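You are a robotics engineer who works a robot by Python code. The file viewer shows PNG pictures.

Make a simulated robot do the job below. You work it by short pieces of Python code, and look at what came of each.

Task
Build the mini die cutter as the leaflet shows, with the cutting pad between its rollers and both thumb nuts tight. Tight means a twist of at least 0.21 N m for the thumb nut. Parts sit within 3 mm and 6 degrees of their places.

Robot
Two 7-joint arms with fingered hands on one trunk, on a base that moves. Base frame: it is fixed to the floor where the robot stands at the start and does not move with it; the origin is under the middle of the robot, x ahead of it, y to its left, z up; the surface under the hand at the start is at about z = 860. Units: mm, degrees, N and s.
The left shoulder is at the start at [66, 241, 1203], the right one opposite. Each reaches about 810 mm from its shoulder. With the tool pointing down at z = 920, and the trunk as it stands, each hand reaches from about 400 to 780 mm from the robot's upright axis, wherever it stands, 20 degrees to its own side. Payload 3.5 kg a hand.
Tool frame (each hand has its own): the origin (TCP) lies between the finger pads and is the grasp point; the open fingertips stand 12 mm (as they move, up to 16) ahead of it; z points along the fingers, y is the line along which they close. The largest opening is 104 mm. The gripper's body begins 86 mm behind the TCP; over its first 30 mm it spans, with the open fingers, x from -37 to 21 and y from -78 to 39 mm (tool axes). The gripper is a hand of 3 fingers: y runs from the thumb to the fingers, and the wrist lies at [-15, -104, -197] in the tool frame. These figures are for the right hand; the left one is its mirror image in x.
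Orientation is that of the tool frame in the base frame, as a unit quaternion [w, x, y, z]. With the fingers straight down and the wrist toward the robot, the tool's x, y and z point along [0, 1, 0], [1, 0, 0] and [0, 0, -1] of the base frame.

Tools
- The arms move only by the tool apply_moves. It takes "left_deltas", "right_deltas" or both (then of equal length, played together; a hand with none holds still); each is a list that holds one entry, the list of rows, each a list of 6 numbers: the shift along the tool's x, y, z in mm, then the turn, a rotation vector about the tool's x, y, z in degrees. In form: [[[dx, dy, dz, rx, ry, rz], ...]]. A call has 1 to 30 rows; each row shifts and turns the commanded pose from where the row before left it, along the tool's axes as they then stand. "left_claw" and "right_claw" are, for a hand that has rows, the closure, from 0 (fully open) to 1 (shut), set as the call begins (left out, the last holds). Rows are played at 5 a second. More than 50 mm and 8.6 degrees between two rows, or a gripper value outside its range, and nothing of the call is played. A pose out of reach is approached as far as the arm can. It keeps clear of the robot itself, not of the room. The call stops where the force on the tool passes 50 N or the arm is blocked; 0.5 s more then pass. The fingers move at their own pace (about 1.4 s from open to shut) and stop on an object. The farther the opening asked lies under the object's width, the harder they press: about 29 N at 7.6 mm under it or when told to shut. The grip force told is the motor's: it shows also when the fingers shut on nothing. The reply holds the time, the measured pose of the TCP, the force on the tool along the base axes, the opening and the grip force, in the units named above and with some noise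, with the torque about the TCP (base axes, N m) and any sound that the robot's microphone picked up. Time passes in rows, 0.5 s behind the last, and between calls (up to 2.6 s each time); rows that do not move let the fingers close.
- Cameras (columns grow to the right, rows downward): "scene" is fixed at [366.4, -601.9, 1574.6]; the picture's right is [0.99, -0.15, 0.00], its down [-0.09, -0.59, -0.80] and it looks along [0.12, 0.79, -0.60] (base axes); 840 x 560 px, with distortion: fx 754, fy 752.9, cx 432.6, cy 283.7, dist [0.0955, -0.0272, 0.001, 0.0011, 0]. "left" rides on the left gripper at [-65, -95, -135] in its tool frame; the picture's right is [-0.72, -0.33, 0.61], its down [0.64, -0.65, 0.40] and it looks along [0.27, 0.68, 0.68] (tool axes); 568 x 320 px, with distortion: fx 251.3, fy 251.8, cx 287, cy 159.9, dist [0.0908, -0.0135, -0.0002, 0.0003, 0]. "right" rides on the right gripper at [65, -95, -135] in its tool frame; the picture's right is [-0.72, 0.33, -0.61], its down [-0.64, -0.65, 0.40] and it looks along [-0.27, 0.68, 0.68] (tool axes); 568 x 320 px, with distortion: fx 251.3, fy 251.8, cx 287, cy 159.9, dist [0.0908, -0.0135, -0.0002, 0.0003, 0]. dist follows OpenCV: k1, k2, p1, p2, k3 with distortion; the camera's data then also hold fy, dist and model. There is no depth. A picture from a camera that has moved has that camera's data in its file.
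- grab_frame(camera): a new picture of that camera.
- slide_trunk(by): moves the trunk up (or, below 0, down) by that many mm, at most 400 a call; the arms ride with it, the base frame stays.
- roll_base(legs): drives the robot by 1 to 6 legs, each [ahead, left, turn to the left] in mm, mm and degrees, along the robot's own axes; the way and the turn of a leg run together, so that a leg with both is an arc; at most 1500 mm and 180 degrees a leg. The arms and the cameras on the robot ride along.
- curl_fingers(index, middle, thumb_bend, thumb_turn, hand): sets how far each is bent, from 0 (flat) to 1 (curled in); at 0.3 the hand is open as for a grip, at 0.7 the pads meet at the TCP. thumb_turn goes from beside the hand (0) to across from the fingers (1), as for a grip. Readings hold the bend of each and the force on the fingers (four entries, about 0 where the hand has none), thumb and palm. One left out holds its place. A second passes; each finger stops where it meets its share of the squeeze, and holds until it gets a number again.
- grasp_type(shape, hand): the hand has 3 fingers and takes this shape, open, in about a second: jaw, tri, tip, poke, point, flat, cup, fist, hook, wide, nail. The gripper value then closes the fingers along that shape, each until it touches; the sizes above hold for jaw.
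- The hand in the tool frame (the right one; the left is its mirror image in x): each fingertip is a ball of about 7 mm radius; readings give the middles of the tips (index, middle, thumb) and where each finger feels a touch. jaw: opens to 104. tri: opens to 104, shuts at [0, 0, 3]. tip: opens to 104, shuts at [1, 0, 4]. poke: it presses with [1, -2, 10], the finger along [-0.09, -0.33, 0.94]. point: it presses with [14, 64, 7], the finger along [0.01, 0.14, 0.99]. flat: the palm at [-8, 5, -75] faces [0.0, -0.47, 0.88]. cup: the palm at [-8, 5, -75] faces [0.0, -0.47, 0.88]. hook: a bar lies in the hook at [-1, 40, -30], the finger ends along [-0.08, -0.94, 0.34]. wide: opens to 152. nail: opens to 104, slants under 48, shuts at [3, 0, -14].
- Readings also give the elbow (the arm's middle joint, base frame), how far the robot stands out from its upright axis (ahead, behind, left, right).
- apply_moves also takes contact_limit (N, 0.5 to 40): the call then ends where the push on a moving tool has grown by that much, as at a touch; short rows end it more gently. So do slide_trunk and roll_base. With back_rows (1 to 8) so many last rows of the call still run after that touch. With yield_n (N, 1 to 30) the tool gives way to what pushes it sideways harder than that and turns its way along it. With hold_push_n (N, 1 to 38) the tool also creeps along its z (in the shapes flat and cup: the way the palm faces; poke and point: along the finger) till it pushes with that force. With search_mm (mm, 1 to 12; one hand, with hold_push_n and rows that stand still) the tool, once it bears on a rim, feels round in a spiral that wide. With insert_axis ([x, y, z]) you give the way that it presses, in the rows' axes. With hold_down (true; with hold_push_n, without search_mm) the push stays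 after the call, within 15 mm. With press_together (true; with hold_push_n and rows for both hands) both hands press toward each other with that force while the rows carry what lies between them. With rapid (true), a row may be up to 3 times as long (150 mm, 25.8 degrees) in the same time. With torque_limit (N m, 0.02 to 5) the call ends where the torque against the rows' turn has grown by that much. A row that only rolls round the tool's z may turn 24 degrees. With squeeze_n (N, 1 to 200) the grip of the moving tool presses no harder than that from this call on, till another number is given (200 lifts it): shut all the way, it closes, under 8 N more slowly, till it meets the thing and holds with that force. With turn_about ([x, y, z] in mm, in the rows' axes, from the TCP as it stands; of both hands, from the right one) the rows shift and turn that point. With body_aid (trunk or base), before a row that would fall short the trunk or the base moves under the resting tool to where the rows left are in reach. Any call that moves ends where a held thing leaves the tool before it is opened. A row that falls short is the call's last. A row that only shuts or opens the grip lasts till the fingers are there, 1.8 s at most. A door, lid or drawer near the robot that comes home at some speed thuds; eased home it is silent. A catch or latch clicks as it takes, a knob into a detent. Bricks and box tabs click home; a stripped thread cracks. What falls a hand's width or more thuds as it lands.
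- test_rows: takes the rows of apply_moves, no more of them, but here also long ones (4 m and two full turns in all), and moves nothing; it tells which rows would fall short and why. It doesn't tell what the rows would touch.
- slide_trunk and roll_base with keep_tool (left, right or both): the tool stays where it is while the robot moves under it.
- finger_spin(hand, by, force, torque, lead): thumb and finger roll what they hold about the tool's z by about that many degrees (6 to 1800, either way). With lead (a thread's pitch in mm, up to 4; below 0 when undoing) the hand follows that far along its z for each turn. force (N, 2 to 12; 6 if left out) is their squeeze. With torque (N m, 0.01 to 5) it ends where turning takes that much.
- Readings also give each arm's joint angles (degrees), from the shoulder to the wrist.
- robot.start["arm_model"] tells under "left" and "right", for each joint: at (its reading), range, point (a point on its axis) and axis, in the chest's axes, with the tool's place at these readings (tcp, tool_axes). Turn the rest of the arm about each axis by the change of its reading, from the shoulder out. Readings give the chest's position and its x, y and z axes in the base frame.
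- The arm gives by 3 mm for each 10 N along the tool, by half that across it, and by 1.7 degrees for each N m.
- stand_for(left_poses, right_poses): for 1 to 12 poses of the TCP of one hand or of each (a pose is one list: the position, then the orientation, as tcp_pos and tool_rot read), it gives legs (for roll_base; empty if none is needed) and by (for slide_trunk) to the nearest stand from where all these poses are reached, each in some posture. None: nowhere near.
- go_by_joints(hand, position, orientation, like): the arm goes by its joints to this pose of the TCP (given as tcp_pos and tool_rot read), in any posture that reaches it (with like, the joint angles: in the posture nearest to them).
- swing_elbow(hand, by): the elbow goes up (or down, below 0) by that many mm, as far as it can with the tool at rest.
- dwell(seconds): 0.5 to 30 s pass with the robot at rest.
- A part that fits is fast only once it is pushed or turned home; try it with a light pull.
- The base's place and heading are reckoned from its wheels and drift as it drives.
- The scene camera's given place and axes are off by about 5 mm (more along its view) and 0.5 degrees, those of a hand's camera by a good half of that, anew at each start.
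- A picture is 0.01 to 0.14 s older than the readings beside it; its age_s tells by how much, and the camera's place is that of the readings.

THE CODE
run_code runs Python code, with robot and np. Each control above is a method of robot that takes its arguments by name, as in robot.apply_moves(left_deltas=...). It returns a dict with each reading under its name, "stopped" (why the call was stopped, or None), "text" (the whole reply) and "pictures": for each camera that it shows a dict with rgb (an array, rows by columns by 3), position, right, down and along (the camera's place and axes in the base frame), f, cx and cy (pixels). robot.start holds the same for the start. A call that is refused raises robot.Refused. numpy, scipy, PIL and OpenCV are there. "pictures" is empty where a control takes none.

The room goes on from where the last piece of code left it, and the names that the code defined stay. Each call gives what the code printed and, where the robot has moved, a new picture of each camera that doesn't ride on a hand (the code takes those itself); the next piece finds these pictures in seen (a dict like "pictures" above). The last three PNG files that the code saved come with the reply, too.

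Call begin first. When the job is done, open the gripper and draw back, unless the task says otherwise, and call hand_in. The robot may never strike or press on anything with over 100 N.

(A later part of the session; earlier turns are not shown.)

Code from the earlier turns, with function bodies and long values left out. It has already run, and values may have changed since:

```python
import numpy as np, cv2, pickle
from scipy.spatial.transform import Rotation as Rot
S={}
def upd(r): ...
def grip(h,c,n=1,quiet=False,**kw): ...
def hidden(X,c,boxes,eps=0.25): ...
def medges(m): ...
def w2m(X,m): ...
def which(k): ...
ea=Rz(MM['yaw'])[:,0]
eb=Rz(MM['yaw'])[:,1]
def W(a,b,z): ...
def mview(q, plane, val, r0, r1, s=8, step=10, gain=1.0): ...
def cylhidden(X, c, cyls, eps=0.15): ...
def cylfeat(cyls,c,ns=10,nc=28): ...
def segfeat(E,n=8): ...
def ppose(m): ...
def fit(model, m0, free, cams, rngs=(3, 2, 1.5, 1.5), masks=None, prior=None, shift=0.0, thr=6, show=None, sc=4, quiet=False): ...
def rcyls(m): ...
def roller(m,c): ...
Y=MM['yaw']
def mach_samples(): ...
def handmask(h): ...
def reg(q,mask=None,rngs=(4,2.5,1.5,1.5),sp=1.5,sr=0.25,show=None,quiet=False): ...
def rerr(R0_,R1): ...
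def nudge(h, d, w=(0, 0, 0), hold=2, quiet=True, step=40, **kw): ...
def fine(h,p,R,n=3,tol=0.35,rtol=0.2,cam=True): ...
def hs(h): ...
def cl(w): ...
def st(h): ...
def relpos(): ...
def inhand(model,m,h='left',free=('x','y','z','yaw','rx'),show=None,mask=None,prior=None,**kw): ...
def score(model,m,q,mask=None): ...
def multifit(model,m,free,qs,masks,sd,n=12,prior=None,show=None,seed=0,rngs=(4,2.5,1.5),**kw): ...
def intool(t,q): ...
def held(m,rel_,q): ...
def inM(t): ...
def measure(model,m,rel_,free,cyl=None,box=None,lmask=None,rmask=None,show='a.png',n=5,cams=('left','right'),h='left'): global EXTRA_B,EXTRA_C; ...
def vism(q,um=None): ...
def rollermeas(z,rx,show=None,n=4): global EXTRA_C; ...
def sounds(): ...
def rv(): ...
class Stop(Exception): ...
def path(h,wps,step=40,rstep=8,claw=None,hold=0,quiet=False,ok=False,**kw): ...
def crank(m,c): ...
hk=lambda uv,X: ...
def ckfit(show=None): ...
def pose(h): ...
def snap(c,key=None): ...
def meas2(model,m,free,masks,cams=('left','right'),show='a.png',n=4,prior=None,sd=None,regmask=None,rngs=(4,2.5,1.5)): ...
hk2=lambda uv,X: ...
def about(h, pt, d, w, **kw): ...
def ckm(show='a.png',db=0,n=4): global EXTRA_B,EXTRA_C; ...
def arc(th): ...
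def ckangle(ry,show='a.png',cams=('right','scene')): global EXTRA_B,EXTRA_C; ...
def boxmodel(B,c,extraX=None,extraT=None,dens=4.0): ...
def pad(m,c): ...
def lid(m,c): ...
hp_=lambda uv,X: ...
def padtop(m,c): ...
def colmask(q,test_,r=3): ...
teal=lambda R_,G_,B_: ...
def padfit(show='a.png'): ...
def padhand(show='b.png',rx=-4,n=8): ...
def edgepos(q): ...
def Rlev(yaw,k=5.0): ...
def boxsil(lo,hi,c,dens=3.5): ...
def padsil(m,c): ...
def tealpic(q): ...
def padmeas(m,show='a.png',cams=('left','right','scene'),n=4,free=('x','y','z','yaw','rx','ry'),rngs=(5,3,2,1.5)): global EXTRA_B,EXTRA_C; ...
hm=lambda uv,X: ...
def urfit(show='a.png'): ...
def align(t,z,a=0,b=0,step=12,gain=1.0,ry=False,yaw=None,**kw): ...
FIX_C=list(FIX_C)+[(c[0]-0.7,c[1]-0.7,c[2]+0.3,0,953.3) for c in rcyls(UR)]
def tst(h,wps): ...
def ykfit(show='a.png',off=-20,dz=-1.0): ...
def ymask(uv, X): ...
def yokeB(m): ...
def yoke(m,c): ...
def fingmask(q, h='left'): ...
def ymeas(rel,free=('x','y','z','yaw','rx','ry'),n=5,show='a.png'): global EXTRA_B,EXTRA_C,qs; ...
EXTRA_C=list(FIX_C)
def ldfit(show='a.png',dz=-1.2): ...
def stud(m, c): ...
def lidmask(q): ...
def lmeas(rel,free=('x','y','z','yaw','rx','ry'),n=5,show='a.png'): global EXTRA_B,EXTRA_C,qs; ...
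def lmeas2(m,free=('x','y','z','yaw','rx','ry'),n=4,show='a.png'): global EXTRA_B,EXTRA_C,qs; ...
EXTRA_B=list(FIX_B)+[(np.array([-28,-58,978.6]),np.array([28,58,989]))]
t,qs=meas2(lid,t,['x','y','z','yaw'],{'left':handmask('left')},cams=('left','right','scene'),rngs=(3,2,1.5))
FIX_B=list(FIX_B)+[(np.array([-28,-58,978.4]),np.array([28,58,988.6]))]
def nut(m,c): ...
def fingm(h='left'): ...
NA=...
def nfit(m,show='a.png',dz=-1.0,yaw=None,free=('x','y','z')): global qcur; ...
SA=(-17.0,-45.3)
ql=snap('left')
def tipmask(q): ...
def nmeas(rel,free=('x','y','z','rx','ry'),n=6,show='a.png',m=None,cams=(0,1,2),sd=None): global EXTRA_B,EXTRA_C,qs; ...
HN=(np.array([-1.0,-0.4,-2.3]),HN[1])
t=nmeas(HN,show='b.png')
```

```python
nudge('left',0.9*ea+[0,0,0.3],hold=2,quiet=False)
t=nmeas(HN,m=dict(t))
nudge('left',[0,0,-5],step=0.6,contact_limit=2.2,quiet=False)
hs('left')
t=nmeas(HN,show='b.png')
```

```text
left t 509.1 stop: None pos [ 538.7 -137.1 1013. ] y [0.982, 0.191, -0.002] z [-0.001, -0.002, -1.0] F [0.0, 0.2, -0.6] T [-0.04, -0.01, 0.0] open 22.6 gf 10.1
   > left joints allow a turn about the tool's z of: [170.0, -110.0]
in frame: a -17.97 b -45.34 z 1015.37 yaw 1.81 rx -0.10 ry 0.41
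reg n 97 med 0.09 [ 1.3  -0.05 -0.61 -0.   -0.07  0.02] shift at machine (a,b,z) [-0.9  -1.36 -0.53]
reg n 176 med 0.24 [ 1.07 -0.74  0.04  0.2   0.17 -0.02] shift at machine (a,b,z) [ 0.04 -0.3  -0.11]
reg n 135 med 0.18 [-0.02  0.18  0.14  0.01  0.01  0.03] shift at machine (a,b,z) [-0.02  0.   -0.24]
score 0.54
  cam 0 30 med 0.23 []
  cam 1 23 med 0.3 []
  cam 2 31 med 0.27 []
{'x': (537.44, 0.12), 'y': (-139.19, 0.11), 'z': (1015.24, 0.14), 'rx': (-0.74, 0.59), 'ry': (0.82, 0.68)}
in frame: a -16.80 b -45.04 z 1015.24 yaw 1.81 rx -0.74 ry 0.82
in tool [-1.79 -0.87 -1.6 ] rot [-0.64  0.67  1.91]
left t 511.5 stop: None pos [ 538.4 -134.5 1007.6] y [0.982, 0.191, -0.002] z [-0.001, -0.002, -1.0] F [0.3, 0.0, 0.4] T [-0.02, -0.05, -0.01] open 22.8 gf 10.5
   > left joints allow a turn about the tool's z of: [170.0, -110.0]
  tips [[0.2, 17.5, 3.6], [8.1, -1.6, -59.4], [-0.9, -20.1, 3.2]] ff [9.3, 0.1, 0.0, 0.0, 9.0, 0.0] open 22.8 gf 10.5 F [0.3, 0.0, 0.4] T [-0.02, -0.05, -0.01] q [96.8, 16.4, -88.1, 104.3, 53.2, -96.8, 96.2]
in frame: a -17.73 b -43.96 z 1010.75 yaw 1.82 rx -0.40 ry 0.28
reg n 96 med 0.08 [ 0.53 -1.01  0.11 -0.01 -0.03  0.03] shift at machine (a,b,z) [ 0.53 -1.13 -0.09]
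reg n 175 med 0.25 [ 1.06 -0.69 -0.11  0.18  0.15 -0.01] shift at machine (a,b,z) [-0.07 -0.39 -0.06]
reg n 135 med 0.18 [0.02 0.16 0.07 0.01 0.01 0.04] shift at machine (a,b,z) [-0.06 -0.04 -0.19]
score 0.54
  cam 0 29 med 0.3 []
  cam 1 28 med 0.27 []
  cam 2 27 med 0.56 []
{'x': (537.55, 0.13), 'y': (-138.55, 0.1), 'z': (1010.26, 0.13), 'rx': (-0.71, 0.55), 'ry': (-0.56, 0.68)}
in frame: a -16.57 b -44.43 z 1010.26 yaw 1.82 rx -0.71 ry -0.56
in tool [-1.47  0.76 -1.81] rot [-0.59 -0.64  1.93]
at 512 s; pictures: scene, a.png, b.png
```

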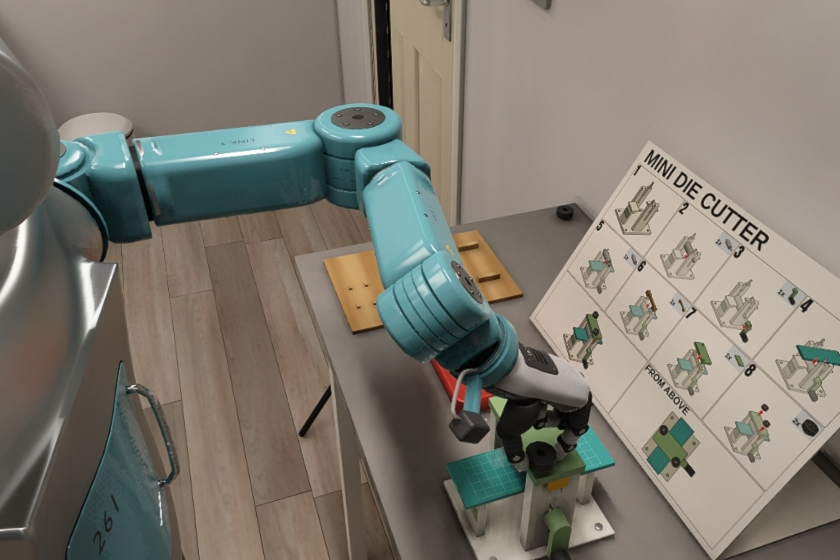

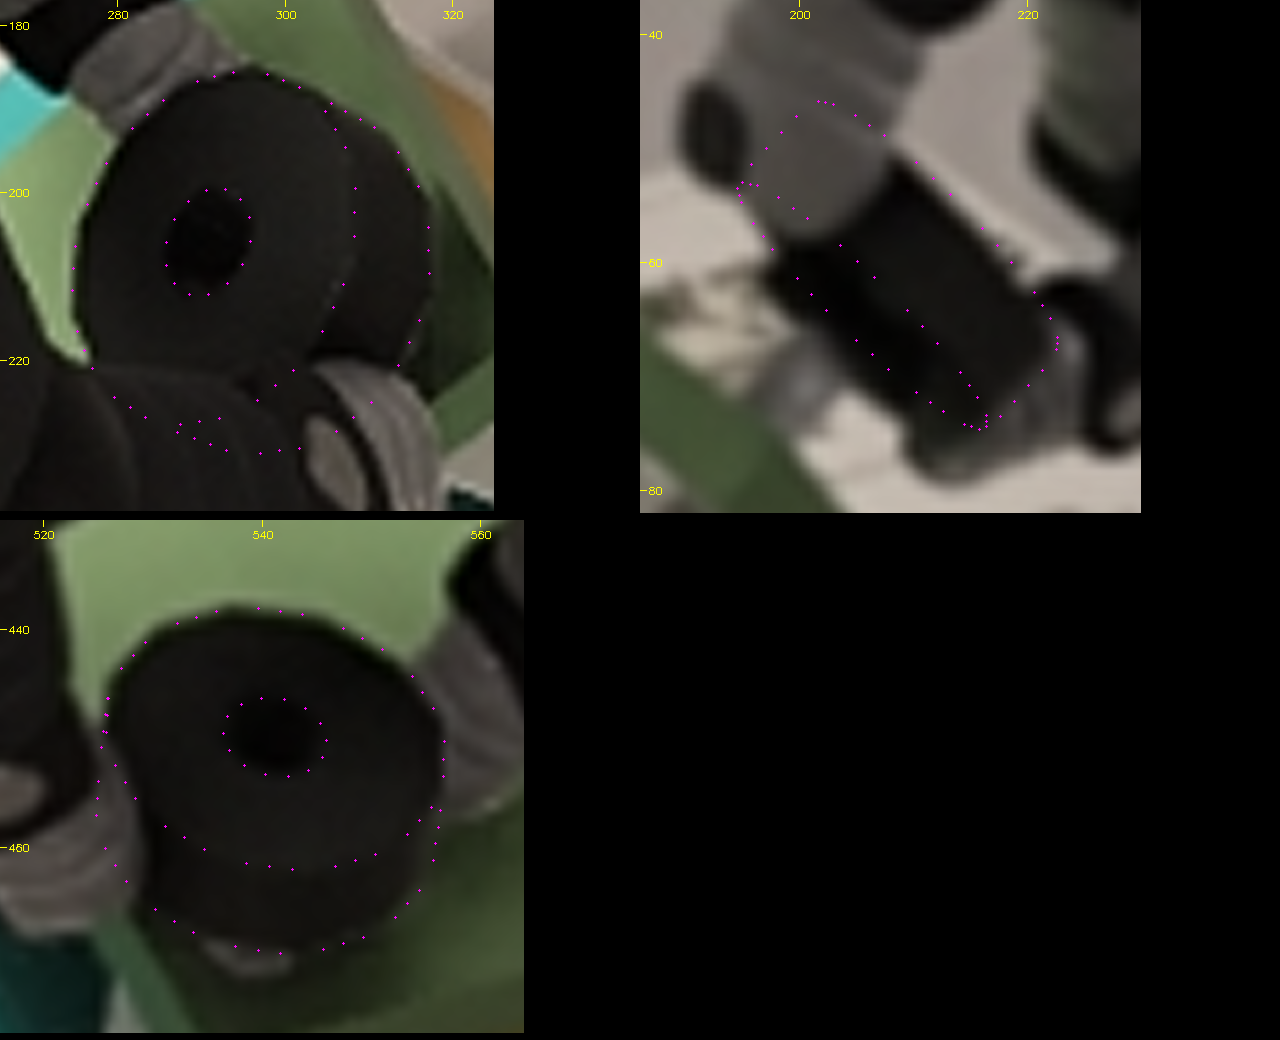

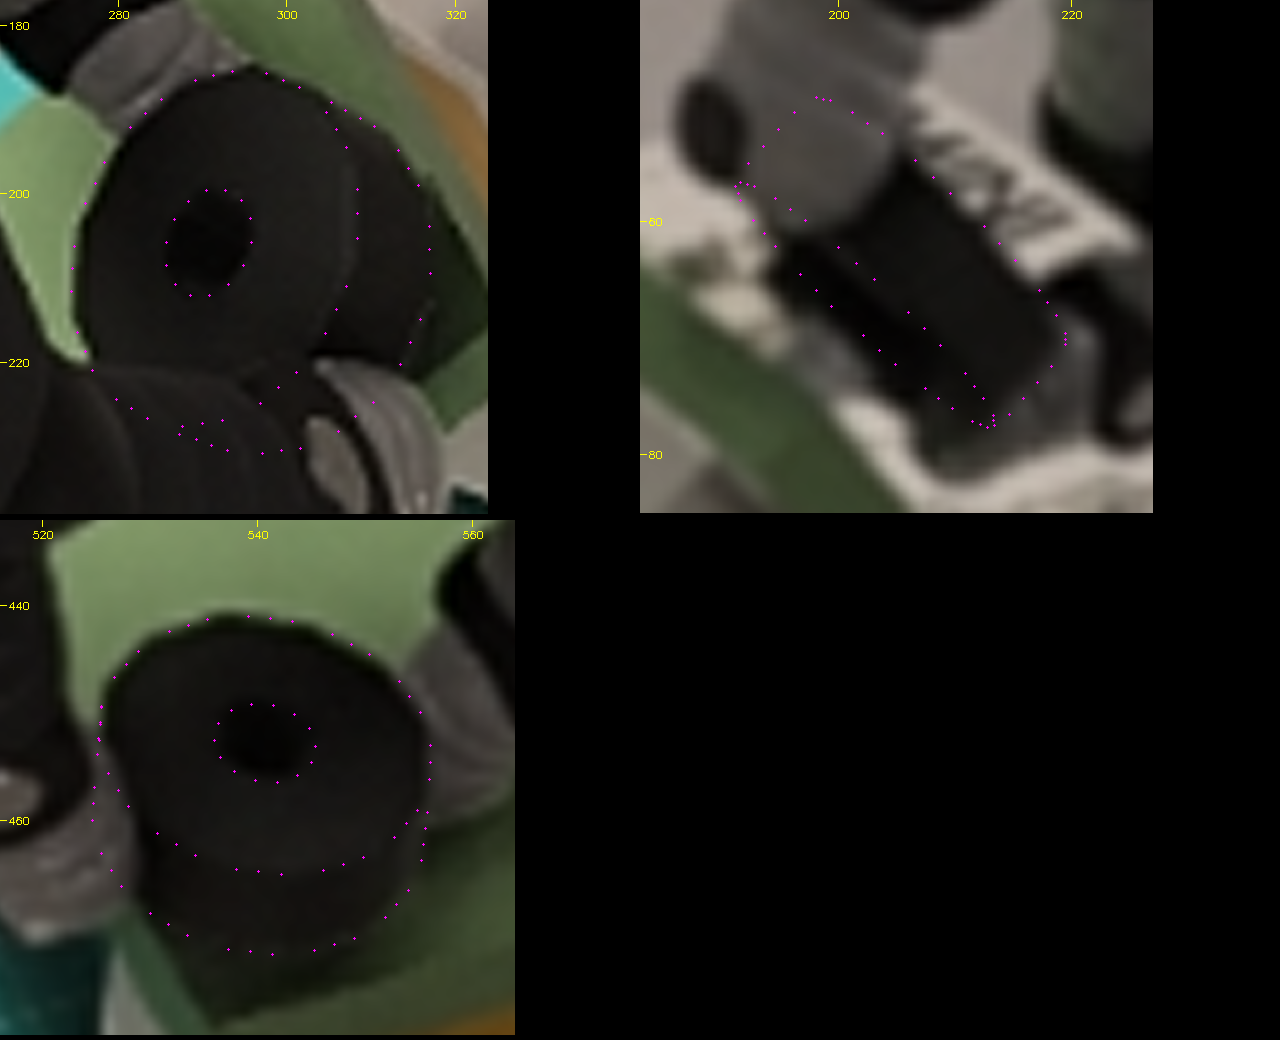

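```python
nudge('left',np.array([0,0,-5])-0.5*eb,step=0.6,contact_limit=2.5,quiet=False)
hs('left')
t=nmeas(HN,show='b.png')
```

```text
left t 513.2 stop: stopped in row 6 (left hand): the force on the tool changed by as much as was asked; the commanded pose now lies on the row's line, as far along as the tool got pos [ 538.4 -135.3 1005.7] y [0.982, 0.191, 0.0] z [0.0, 0.0, -1.0] F [0.4, 0.9, 0.9] T [0.01, -0.09, 0.02] open 22.4 gf 9.8
   > left joints allow a turn about the tool's z of: [170.0, -110.0]
   > stopped in row 6 (left hand): the force on the tool changed by as much as was asked; the commanded pose now lies on the row's line, as far along as the tool got
  tips [[0.5, 17.0, 4.2], [8.1, -1.6, -59.4], [0.3, -20.0, 3.4]] ff [9.4, 0.0, 0.1, 0.0, 9.3, 0.1] open 22.4 gf 9.8 F [0.4, 0.9, 0.9] T [0.01, -0.09, 0.02] q [96.6, 16.3, -88.1, 104.2, 52.9, -96.7, 96.2]
in frame: a -16.29 b -43.44 z 1008.65 yaw 1.68 rx -0.35 ry 0.31
reg n 99 med 0.11 [ 1.1  -1.1  -1.11 -0.   -0.02  0.19] shift at machine (a,b,z) [-0.51 -2.01  0.33]
reg n 180 med 0.25 [ 0.58 -0.51  0.07  0.16  0.12 -0.04] shift at machine (a,b,z) [ 0.12 -0.15 -0.2 ]
reg n 133 med 0.17 [-0.04  0.17  0.1   0.01  0.01  0.05] shift at machine (a,b,z) [-0.05 -0.02 -0.2 ]
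score 0.52
  cam 0 32 med 0.32 []
  cam 1 24 med 0.55 []
  cam 2 29 med 0.28 []
{'x': (537.54, 0.16), 'y': (-138.77, 0.11), 'z': (1009.02, 0.14), 'rx': (-1.21, 0.65), 'ry': (-2.68, 0.85)}
in frame: a -16.62 b -44.65 z 1009.02 yaw 1.68 rx -1.21 ry -2.68
in tool [-2.21 -0.73 -2.67] rot [-1.1  -2.81  1.95]
at 513 s; pictures: scene, b.png
```

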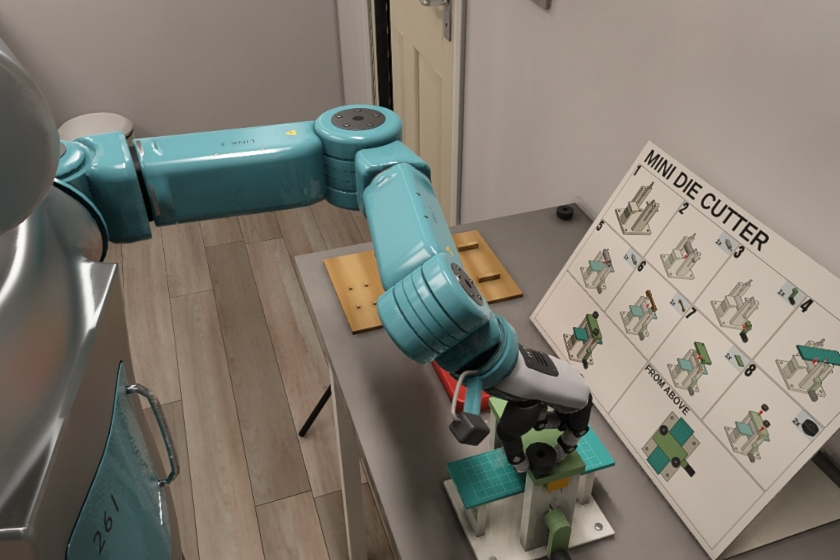

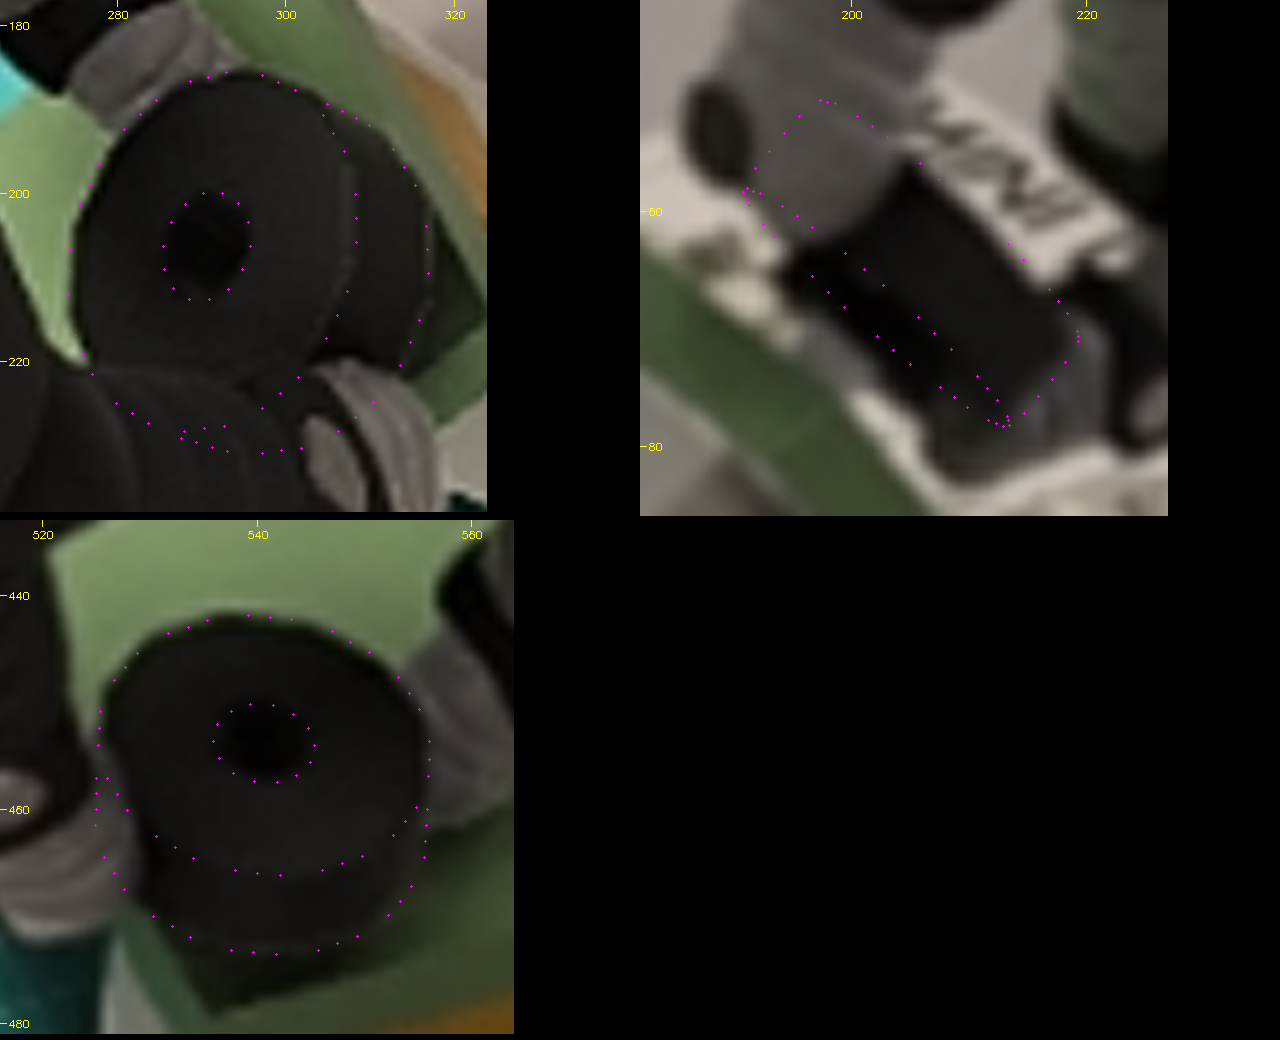

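```python
r=upd(robot.finger_spin(hand='left',by=360,force=6,torque=0.12,lead=1.25))
print('\n'.join(l for l in r['text'].split('\n') if not l.startswith('right_')))
t=nmeas(HN,m=dict(t,z=t['z']-1,rx=0,ry=0),free=('x','y','z','yaw','rx','ry'),n=10,show='b.png')
```

```text
t: 537.5
left_tcp_pos: [537.0, -135.8, 1005.2]
left_tool_rot: [0.0, 0.636, 0.772, -0.001]
left_ft_force: [0.7, -0.7, 0.0]
left_ft_torque: [0.01, 0.01, -0.02]
left_opening: 30.1
left_grasp_force: 0.1
left_shape: tip
left_bend: [0.57, 0.96, 0.57, 1.0]
left_finger forces: [0.1, 0.1, 0.1, 0.0, 0.1, 0.0]
left_fingertips: [[-0.1, 22.1, 4.3], [8.0, -3.3, -52.4], [-1.1, -24.9, 3.7]]
left_joint angles: [96.5, 16.3, -88.2, 104.3, 52.8, -96.7, 96.3]
left_elbow: [394.2, 138.2, 1197.3]
trunk travel left (down, up): [-296.0, 458.0]
robot x, y, heading: [29.5, -163.0, -0.2]
stands out: [556.0, 240.0, 348.0, 476.0]
chest position: [76.7, -160.9, 1200.5]
chest axes: [[0.9914, -0.0011, -0.1306], [0.0011, 1.0, 0.0], [0.1306, -0.0001, 0.9914]]
fingers rolled: 359.0
strokes: 12
in frame: a -16.62 b -44.65 z 1008.02 yaw 1.68 rx 0.00 ry 0.00
reg n 95 med 0.09 [ 0.03 -0.3  -0.79 -0.05 -0.01  0.  ] shift at machine (a,b,z) [-0.2  -0.54  0.67]
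reg n 175 med 0.24 [ 1.12 -0.77 -0.03  0.19  0.17 -0.01] shift at machine (a,b,z) [-0.03 -0.34 -0.08]
reg n 131 med 0.17 [ 0.01  0.17  0.34  0.   -0.01 -0.01] shift at machine (a,b,z) [ 0.11  0.08 -0.37]
score 0.6
  cam 0 29 med 0.22 []
  cam 1 20 med 0.25 []
  cam 2 34 med 0.18 []
{'x': (537.77, 0.11), 'y': (-138.93, 0.11), 'z': (1007.77, 0.12), 'yaw': (20.57, 2.16), 'rx': (1.02, 0.63), 'ry': (-0.06, 0.62)}
in frame: a -16.43 b -44.85 z 1007.77 yaw 9.45 rx 1.02 ry -0.06
in tool [-0.86  0.41 -2.85] rot [ 1.19 -0.21  9.54]
at 538 s; pictures: scene, b.png
```

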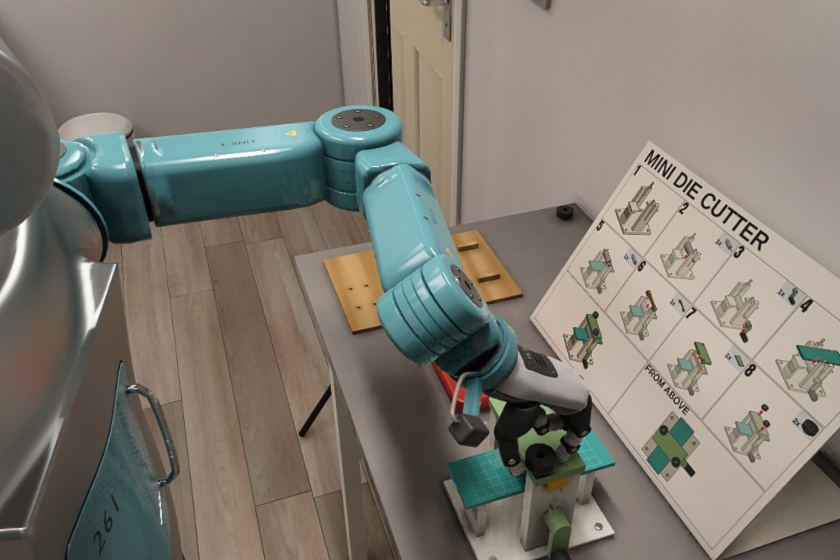

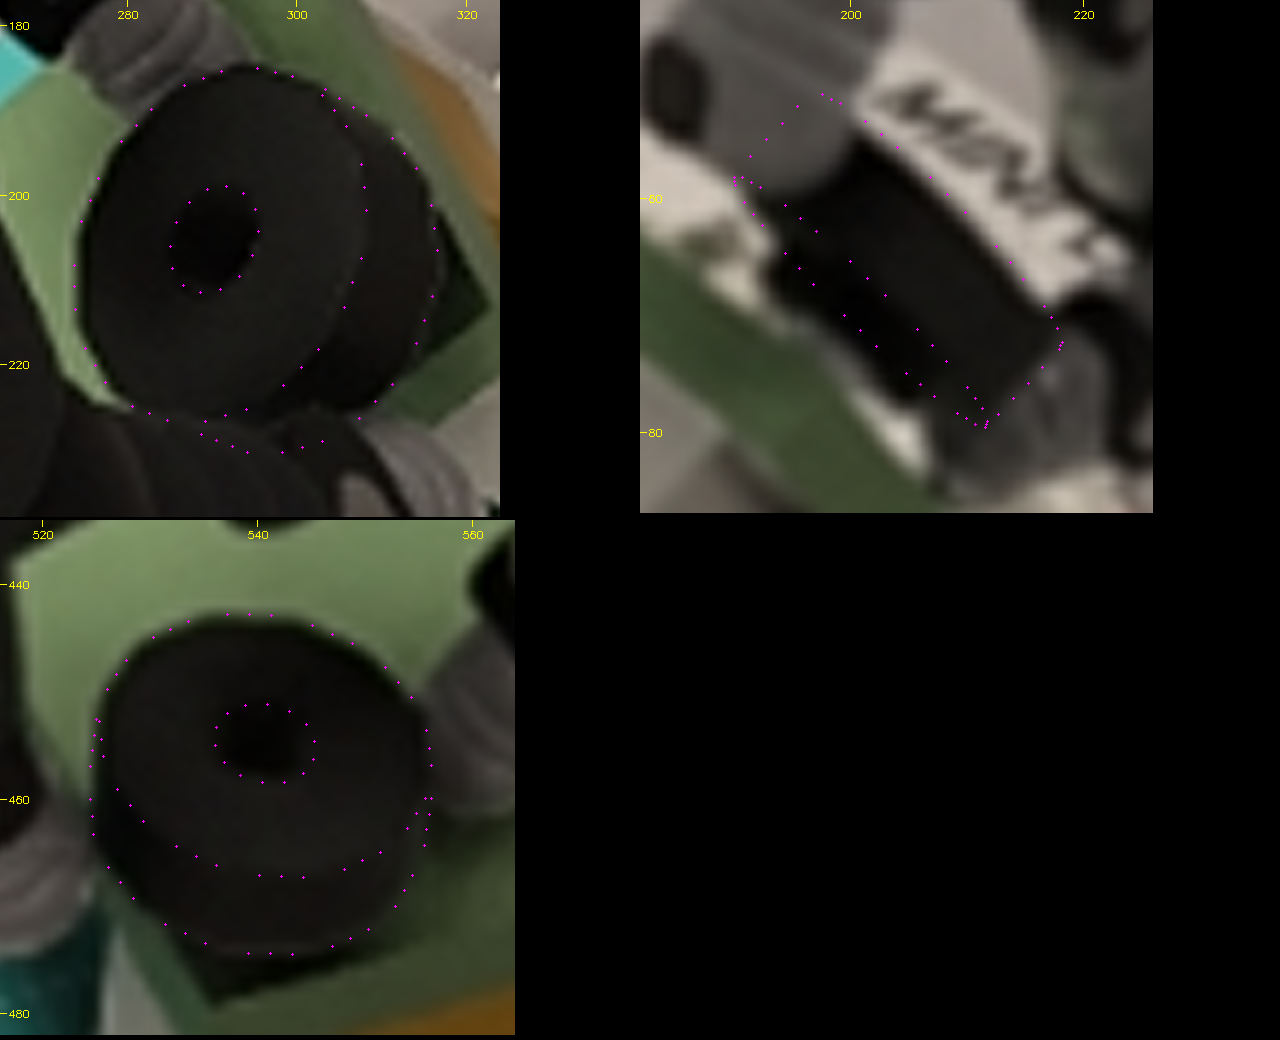

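```python
def spin(**kw):
    r=upd(robot.finger_spin(hand='left',**kw))
    skip=('right_','left_tool_rot','left_shape','left_bend','left_joint','left_elbow','trunk','robot x','stands','chest')
    print('\n'.join(l for l in r['text'].split('\n') if not l.startswith(skip))); return r
r=spin(by=780,force=6,torque=0.12,lead=1.25)
t=nmeas(HN,m=dict(t,z=t['z']-2.5,rx=0,ry=0),free=('x','y','z','yaw'),n=10,show='b.png')
```

```text
t: 585.3
left_tcp_pos: [537.7, -136.1, 1003.9]
left_ft_force: [-0.1, 0.3, 0.4]
left_mean force: [0.68, -0.25, 0.06]
left_ft_torque: [0.01, -0.01, -0.02]
left_opening: 33.2
left_grasp_force: 0.2
left_finger forces: [0.0, 0.1, 0.0, 0.1, 0.1, 0.0]
left_fingertips: [[0.0, 24.1, 3.8], [9.1, -4.2, -50.8], [1.0, -25.7, 3.2]]
fingers rolled: 780.0
strokes: 23
in frame: a -16.43 b -44.85 z 1005.27 yaw 9.45 rx 0.00 ry 0.00
reg n 93 med 0.09 [ 1.75 -0.89 -0.18 -0.06 -0.03  0.06] shift at machine (a,b,z) [ 0.   -2.14 -0.66]
reg n 176 med 0.25 [ 0.64 -0.66  0.12  0.19  0.12 -0.04] shift at machine (a,b,z) [ 0.22 -0.16 -0.19]
reg n 133 med 0.19 [ 0.    0.18  0.28  0.   -0.    0.01] shift at machine (a,b,z) [ 0.08  0.06 -0.34]
score 0.67
  cam 0 38 med 0.17 []
  cam 1 37 med 0.29 []
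  cam 2 48 med 0.22 []
{'x': (537.88, 0.08), 'y': (-138.69, 0.08), 'z': (1004.12, 0.09), 'yaw': (15.34, 1.75)}
in frame: a -16.28 b -44.64 z 1004.12 yaw 4.22 rx 0.00 ry 0.00
in tool [-1.82  0.71 -0.3 ] rot [ 0.13 -0.2   4.33]
at 585 s; pictures: scene, b.png
```

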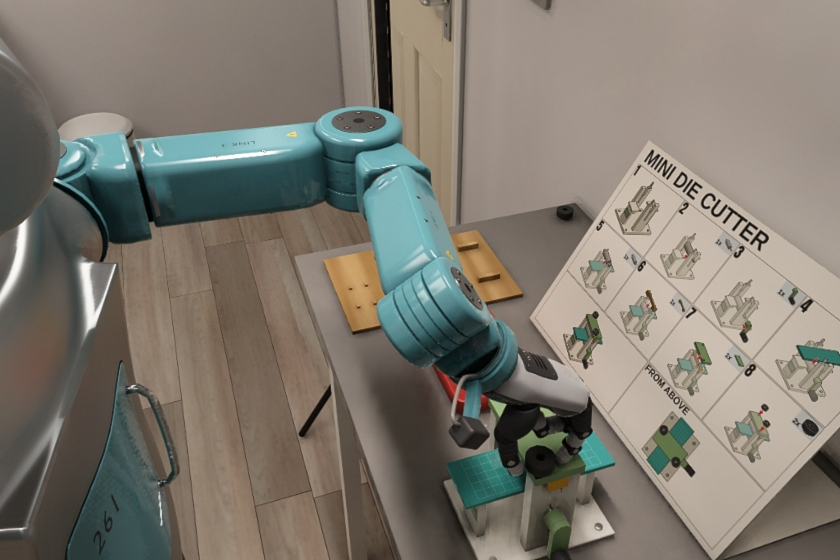

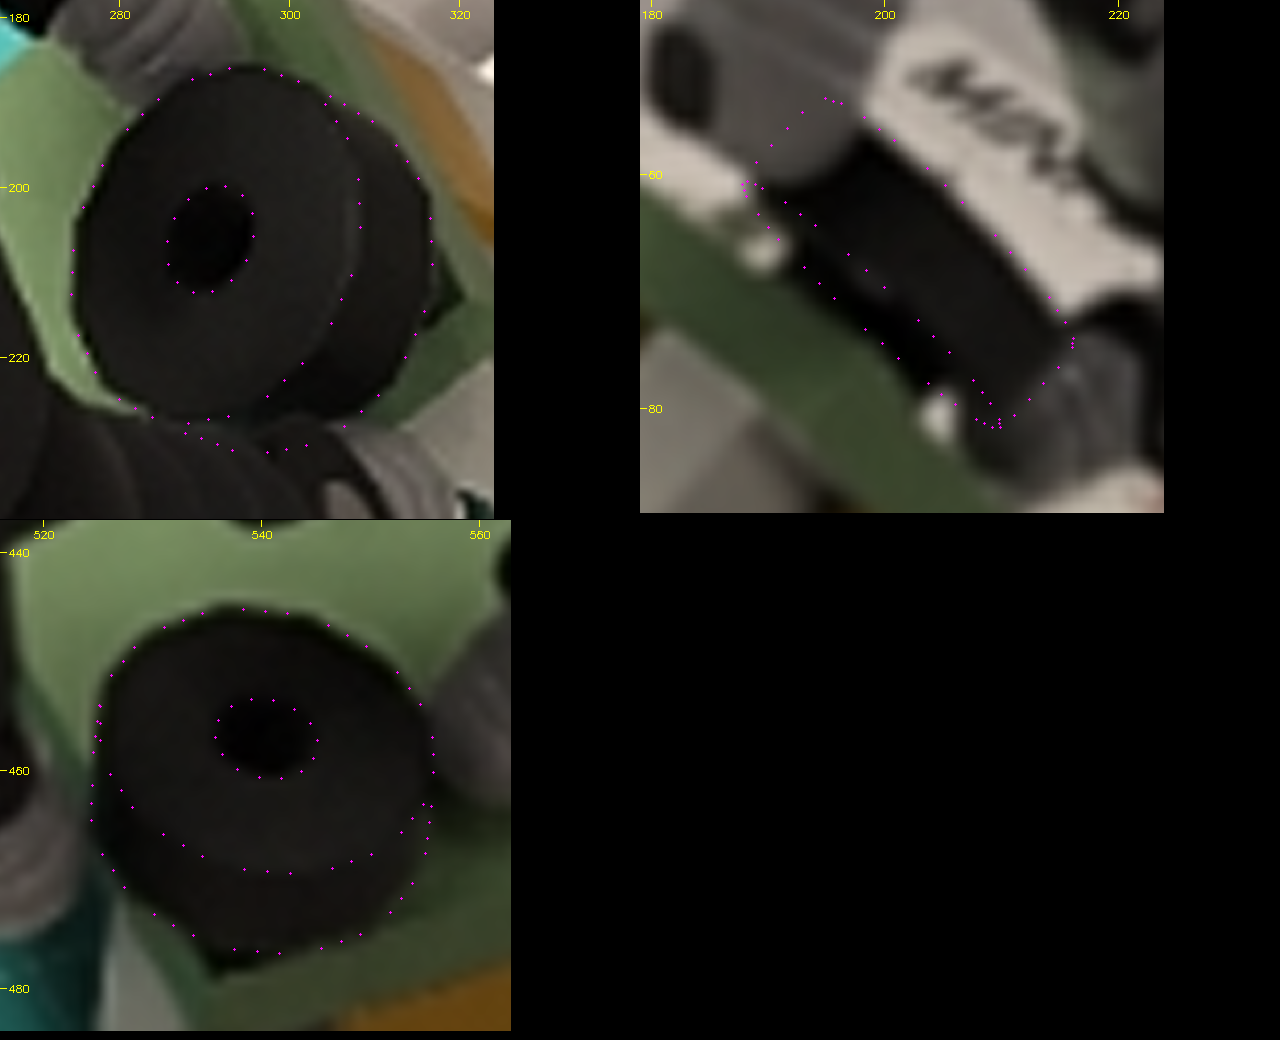

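```python
r=spin(by=450,force=8,torque=0.12,lead=1.25)
t=nmeas(HN,m=dict(t,z=t['z']-0.5,rx=0,ry=0),free=('x','y','z','yaw'),n=10,show='b.png')
```

```text
t: 615.2
left_tcp_pos: [536.5, -134.0, 1001.6]
left_ft_force: [0.0, 0.3, 0.1]
left_mean force: [0.01, 0.01, 0.1]
left_ft_torque: [-0.02, 0.02, 0.03]
left_opening: 31.0
left_grasp_force: 0.1
left_finger forces: [0.0, 0.1, 0.1, 0.0, 0.1, 0.0]
left_fingertips: [[0.0, 24.1, 3.8], [9.5, -3.3, -47.8], [-0.1, -25.2, 3.2]]
fingers rolled: 222.0
strokes: 8
stopped: the twist at the wrist rose to the torque asked for
in frame: a -16.28 b -44.64 z 1003.62 yaw 4.22 rx 0.00 ry 0.00
reg n 68 med 0.09 [ 0.4   0.34  0.75  0.02 -0.04  0.02] shift at machine (a,b,z) [ 0.05  0.05 -1.02]
reg n 172 med 0.24 [ 0.86 -0.63 -0.07  0.18  0.13 -0.04] shift at machine (a,b,z) [ 0.01 -0.33 -0.07]
reg n 129 med 0.17 [-0.04  0.15 -0.02  0.01  0.02  0.06] shift at machine (a,b,z) [-0.13 -0.07 -0.13]
score 0.71
  cam 0 37 med 0.22 []
  cam 1 43 med 0.27 []
  cam 2 55 med 0.28 []
{'x': (537.81, 0.08), 'y': (-139.03, 0.08), 'z': (1004.05, 0.08), 'yaw': (26.14, 1.74)}
in frame: a -16.41 b -44.96 z 1004.05 yaw 15.02 rx 0.00 ry 0.00
in tool [-1.77  0.77 -0.5 ] rot [-0.2   0.6  37.07]
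at 615 s; pictures: scene, b.png
```

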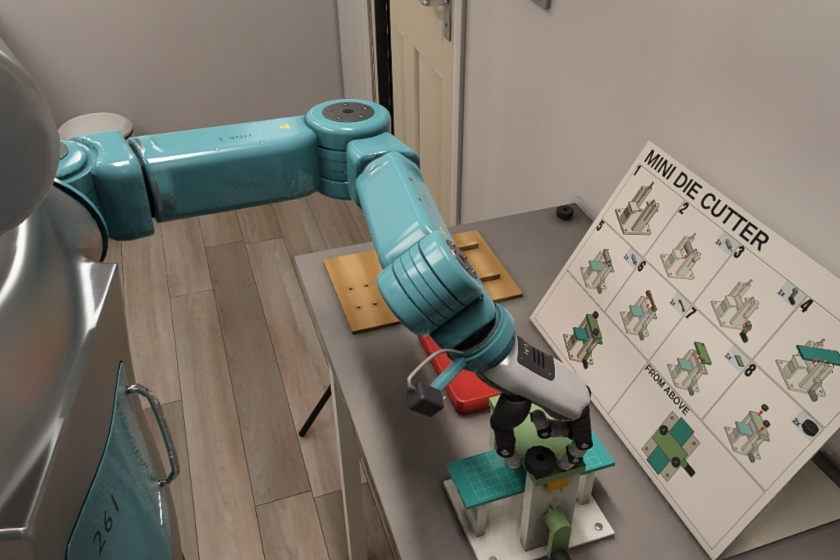

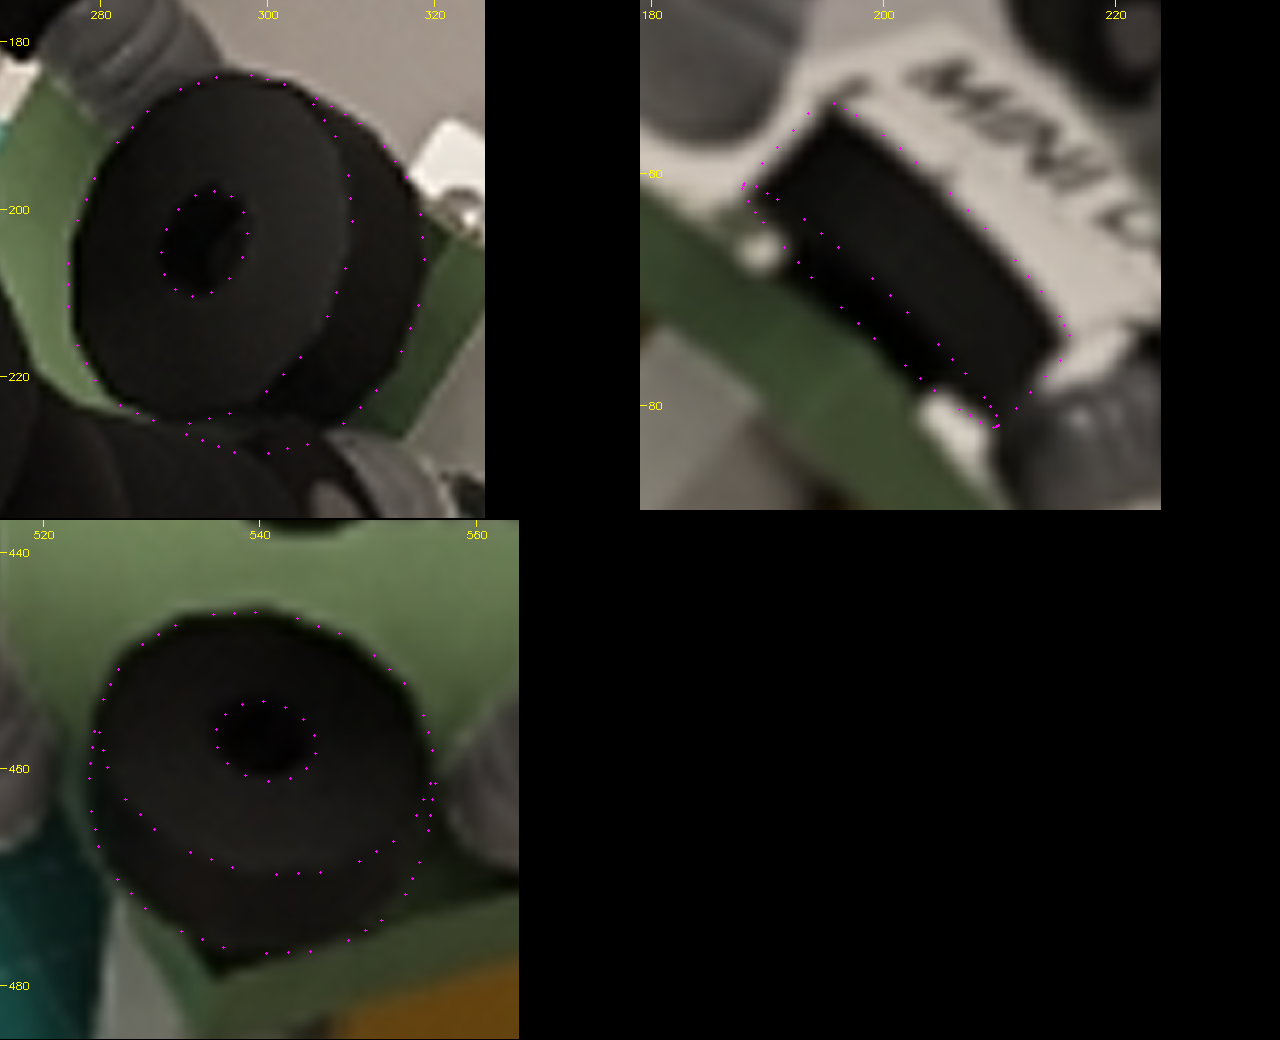

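```python
def tq(n=5):
    T=[];F=[]
    for i in range(n):
        r=upd(robot.apply_moves(left_deltas=[[[0.]*6]])); T.append(r['left_ft_torque']); F.append(r['left_ft_force'])
    return np.mean(T,0),np.mean(F,0)
grip('left',cl(40),1)
q=qcur=snap('left')
tn=multifit(nut,dict(t),['x','y','z','yaw'],[q],[fingm()],dict(x=1,y=1,z=.3,yaw=10),n=12,prior=dict(x=5,y=5,z=0.5,yaw=30),show='a.png',rngs=(3,2,1.5,1.2))
d=np.array([tn['x'],tn['y'],tn['z']-1.3])-q['tcp']; print(d)
yaw_now=np.degrees(np.arctan2(q['R'][1,1],q['R'][0,1])); print('tool yaw',yaw_now)
```

```text
left t 616.2 stop: None pos [ 536.5 -134.  1001.6] y [0.982, -0.189, 0.009] z [0.011, 0.006, -1.0] F [-0.3, 0.2, -0.3] T [-0.04, 0.05, 0.03] open 35.9 gf 0.1
   > left joints allow a turn about the tool's z of: [150.0, -130.0]
score 0.85
  cam 0 41 med 0.1 []
{'x': (538.19, 0.4), 'y': (-139.16, 0.13), 'z': (1004.76, 0.5), 'yaw': (26.48, 2.43)}
[ 0.79 -2.   -0.09]
tool yaw -10.9404973892971
at 616 s; pictures: scene, a.png
```

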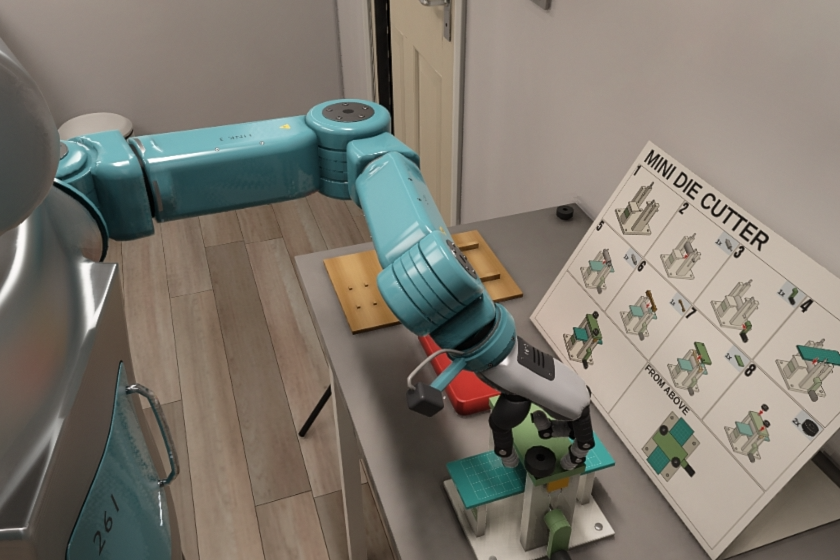

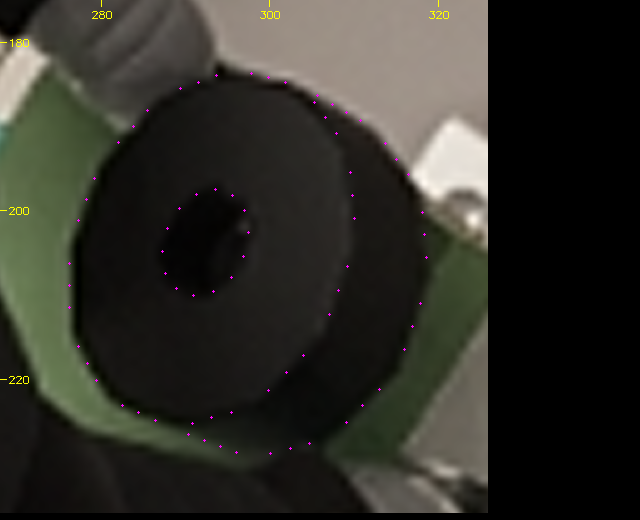

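```python
nudge('left',[0.6,-1.4,0.3],[0,0,7.5],hold=2,quiet=False)
q=qcur=snap('left')
tn=multifit(nut,dict(tn),['x','y','z','yaw'],[q],[fingm()],dict(x=1,y=1,z=.3,yaw=10),n=12,prior=dict(x=5,y=5,z=0.5,yaw=30),show='a.png',rngs=(3,2,1.5,1.2))
d=np.array([tn['x'],tn['y'],tn['z']-1.3])-q['tcp']; print(d, q['R'].T@d)
T0,F0=tq(4); print('free',T0,F0)
```

```text
left t 617.0 stop: None pos [ 538.4 -136.5 1004.5] y [0.998, -0.059, 0.008] z [0.009, 0.008, -1.0] F [0.7, 0.3, -0.2] T [0.04, 0.0, 0.01] open 35.9 gf 0.1
   > left joints allow a turn about the tool's z of: [160.0, -120.0]
score 0.81
  cam 0 39 med 0.14 []
{'x': (537.65, 0.35), 'y': (-137.16, 0.17), 'z': (1005.28, 0.46), 'yaw': (22.51, 1.89)}
[-0.55 -0.38 -0.92] [-0.42 -0.53  0.91]
free [-0.  0.  0.] [ 0.3  -0.05  0.1 ]
at 618 s; pictures: scene, a.png
```

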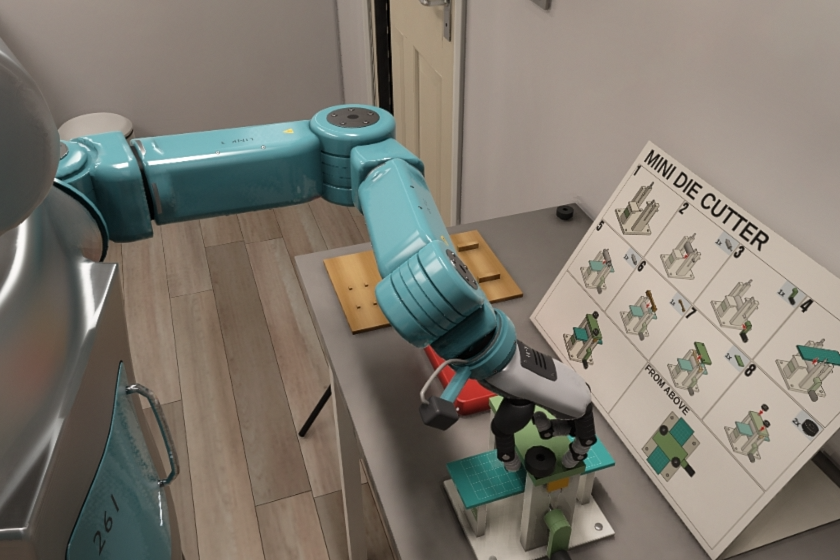

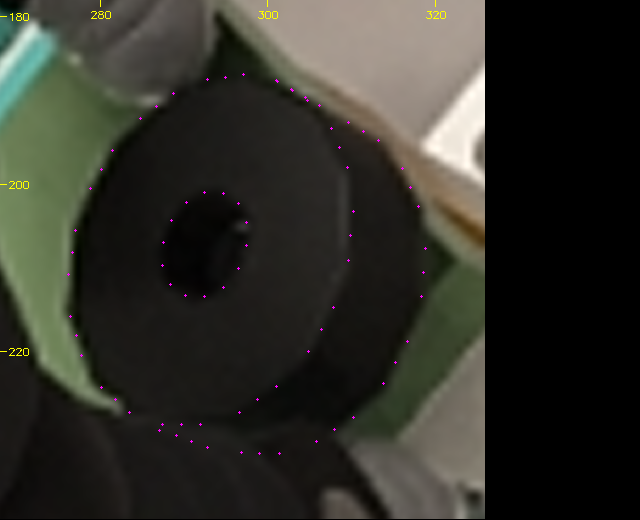

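```python
np.set_printoptions(precision=3,suppress=True)
nudge('left',[0,0,-0.8],hold=1)
grip('left',1.0,2,squeeze_n=25); hs('left')
T,F=tq(4); print('gripped',T,F)
def twist(goal=0.28,maxdeg=36,stepdeg=3):
    tot=0
    while tot<maxdeg:
        r=upd(robot.apply_moves(left_deltas=[[[0,0,0,0,0,stepdeg/2]]*2+[[0.]*6]])); tot+=stepdeg
        T,F=tq(3); print(tot,'T',T,'F',F,'tips',np.array(S['left_fingertips'])[[0,2]].round(1).tolist(),'ff',S['left_finger forces'],r['stopped'], [l for l in r['text'].split('\n') if 'sound' in l or 'heard' in l])
        if T[2]>=goal or r['stopped']: break
    return T
T=twist(0.27,18)
```

```text
left t 620.2 stop: None pos [ 539.3 -134.5 1003.6] y [0.999, -0.051, 0.011] z [0.012, 0.008, -1.0] F [-1.2, 2.5, -0.2] T [0.0, -0.02, 0.08] open 20.9 gf 25.6
   > left joints allow a turn about the tool's z of: [160.0, -120.0]
  tips [[-2.1, 17.0, 4.1], [8.3, -3.0, -54.4], [-1.3, -19.3, 2.8]] ff [24.8, 0.0, 0.1, 0.1, 25.1, 0.1] open 20.9 gf 25.6 F [-1.2, 2.5, -0.2] T [0.0, -0.02, 0.08] q [94.6, 20.8, -86.9, 107.5, 50.8, -88.7, 82.9]
gripped [ 0.02  -0.007  0.03 ] [-0.075  0.275 -0.225]
3 T [0.013 0.007 0.073] F [ 0.033  0.067 -0.333] tips [[0.3, 16.6, 4.4], [-1.9, -19.1, 2.8]] ff [25.1, 0.0, 0.0, 0.1, 24.6, 0.1] None []
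6 T [ 0.01  -0.007  0.22 ] F [ 0.2    0.267 -0.4  ] tips [[0.3, 16.6, 4.4], [-1.9, -19.1, 2.8]] ff [25.3, 0.0, 0.0, 0.0, 25.2, 0.0] None []
9 T [ 0.023 -0.01   0.257] F [-0.733 -0.633  0.033] tips [[0.3, 16.6, 4.4], [-0.8, -20.1, 2.9]] ff [26.3, 0.0, 0.0, 0.0, 26.6, 0.1] None []
12 T [-0.013 -0.023  0.273] F [-0.3   -0.467 -0.067] tips [[0.3, 16.6, 4.4], [-0.8, -20.1, 2.9]] ff [26.4, 0.0, 0.1, 0.0, 26.6, 0.0] None []
at 629 s; pictures: scene
```

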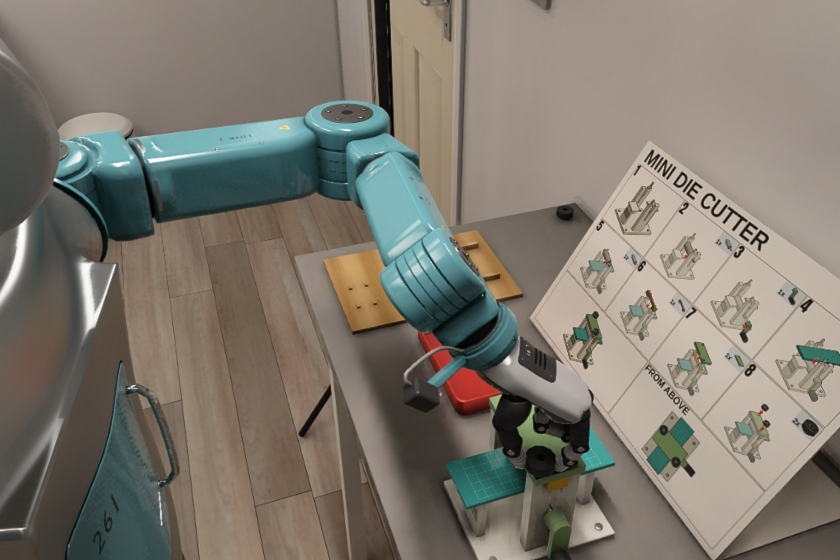

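```python
T=twist(0.305,9)
T,F=tq(6); print('hold',T,F)
```

```text
3 T [-0.003  0.02   0.3  ] F [-0.    -2.567  0.133] tips [[0.3, 16.6, 4.4], [-0.8, -20.1, 2.9]] ff [26.0, 0.0, 0.0, 0.0, 25.8, 0.0] None []
6 T [-0.03   0.02   0.303] F [-0.1   -2.2   -0.267] tips [[0.3, 16.6, 4.4], [0.2, -20.4, 2.9]] ff [25.8, 0.0, 0.1, 0.0, 25.3, 0.0] None []
9 T [ 0.    -0.007  0.3  ] F [-0.9   -1.367 -0.367] tips [[0.3, 16.6, 4.4], [0.2, -20.4, 2.9]] ff [25.8, 0.0, 0.0, 0.0, 25.4, 0.0] None []
hold [0.013 0.007 0.31 ] [-0.6   -0.683  0.267]
at 636 s; pictures: scene
```

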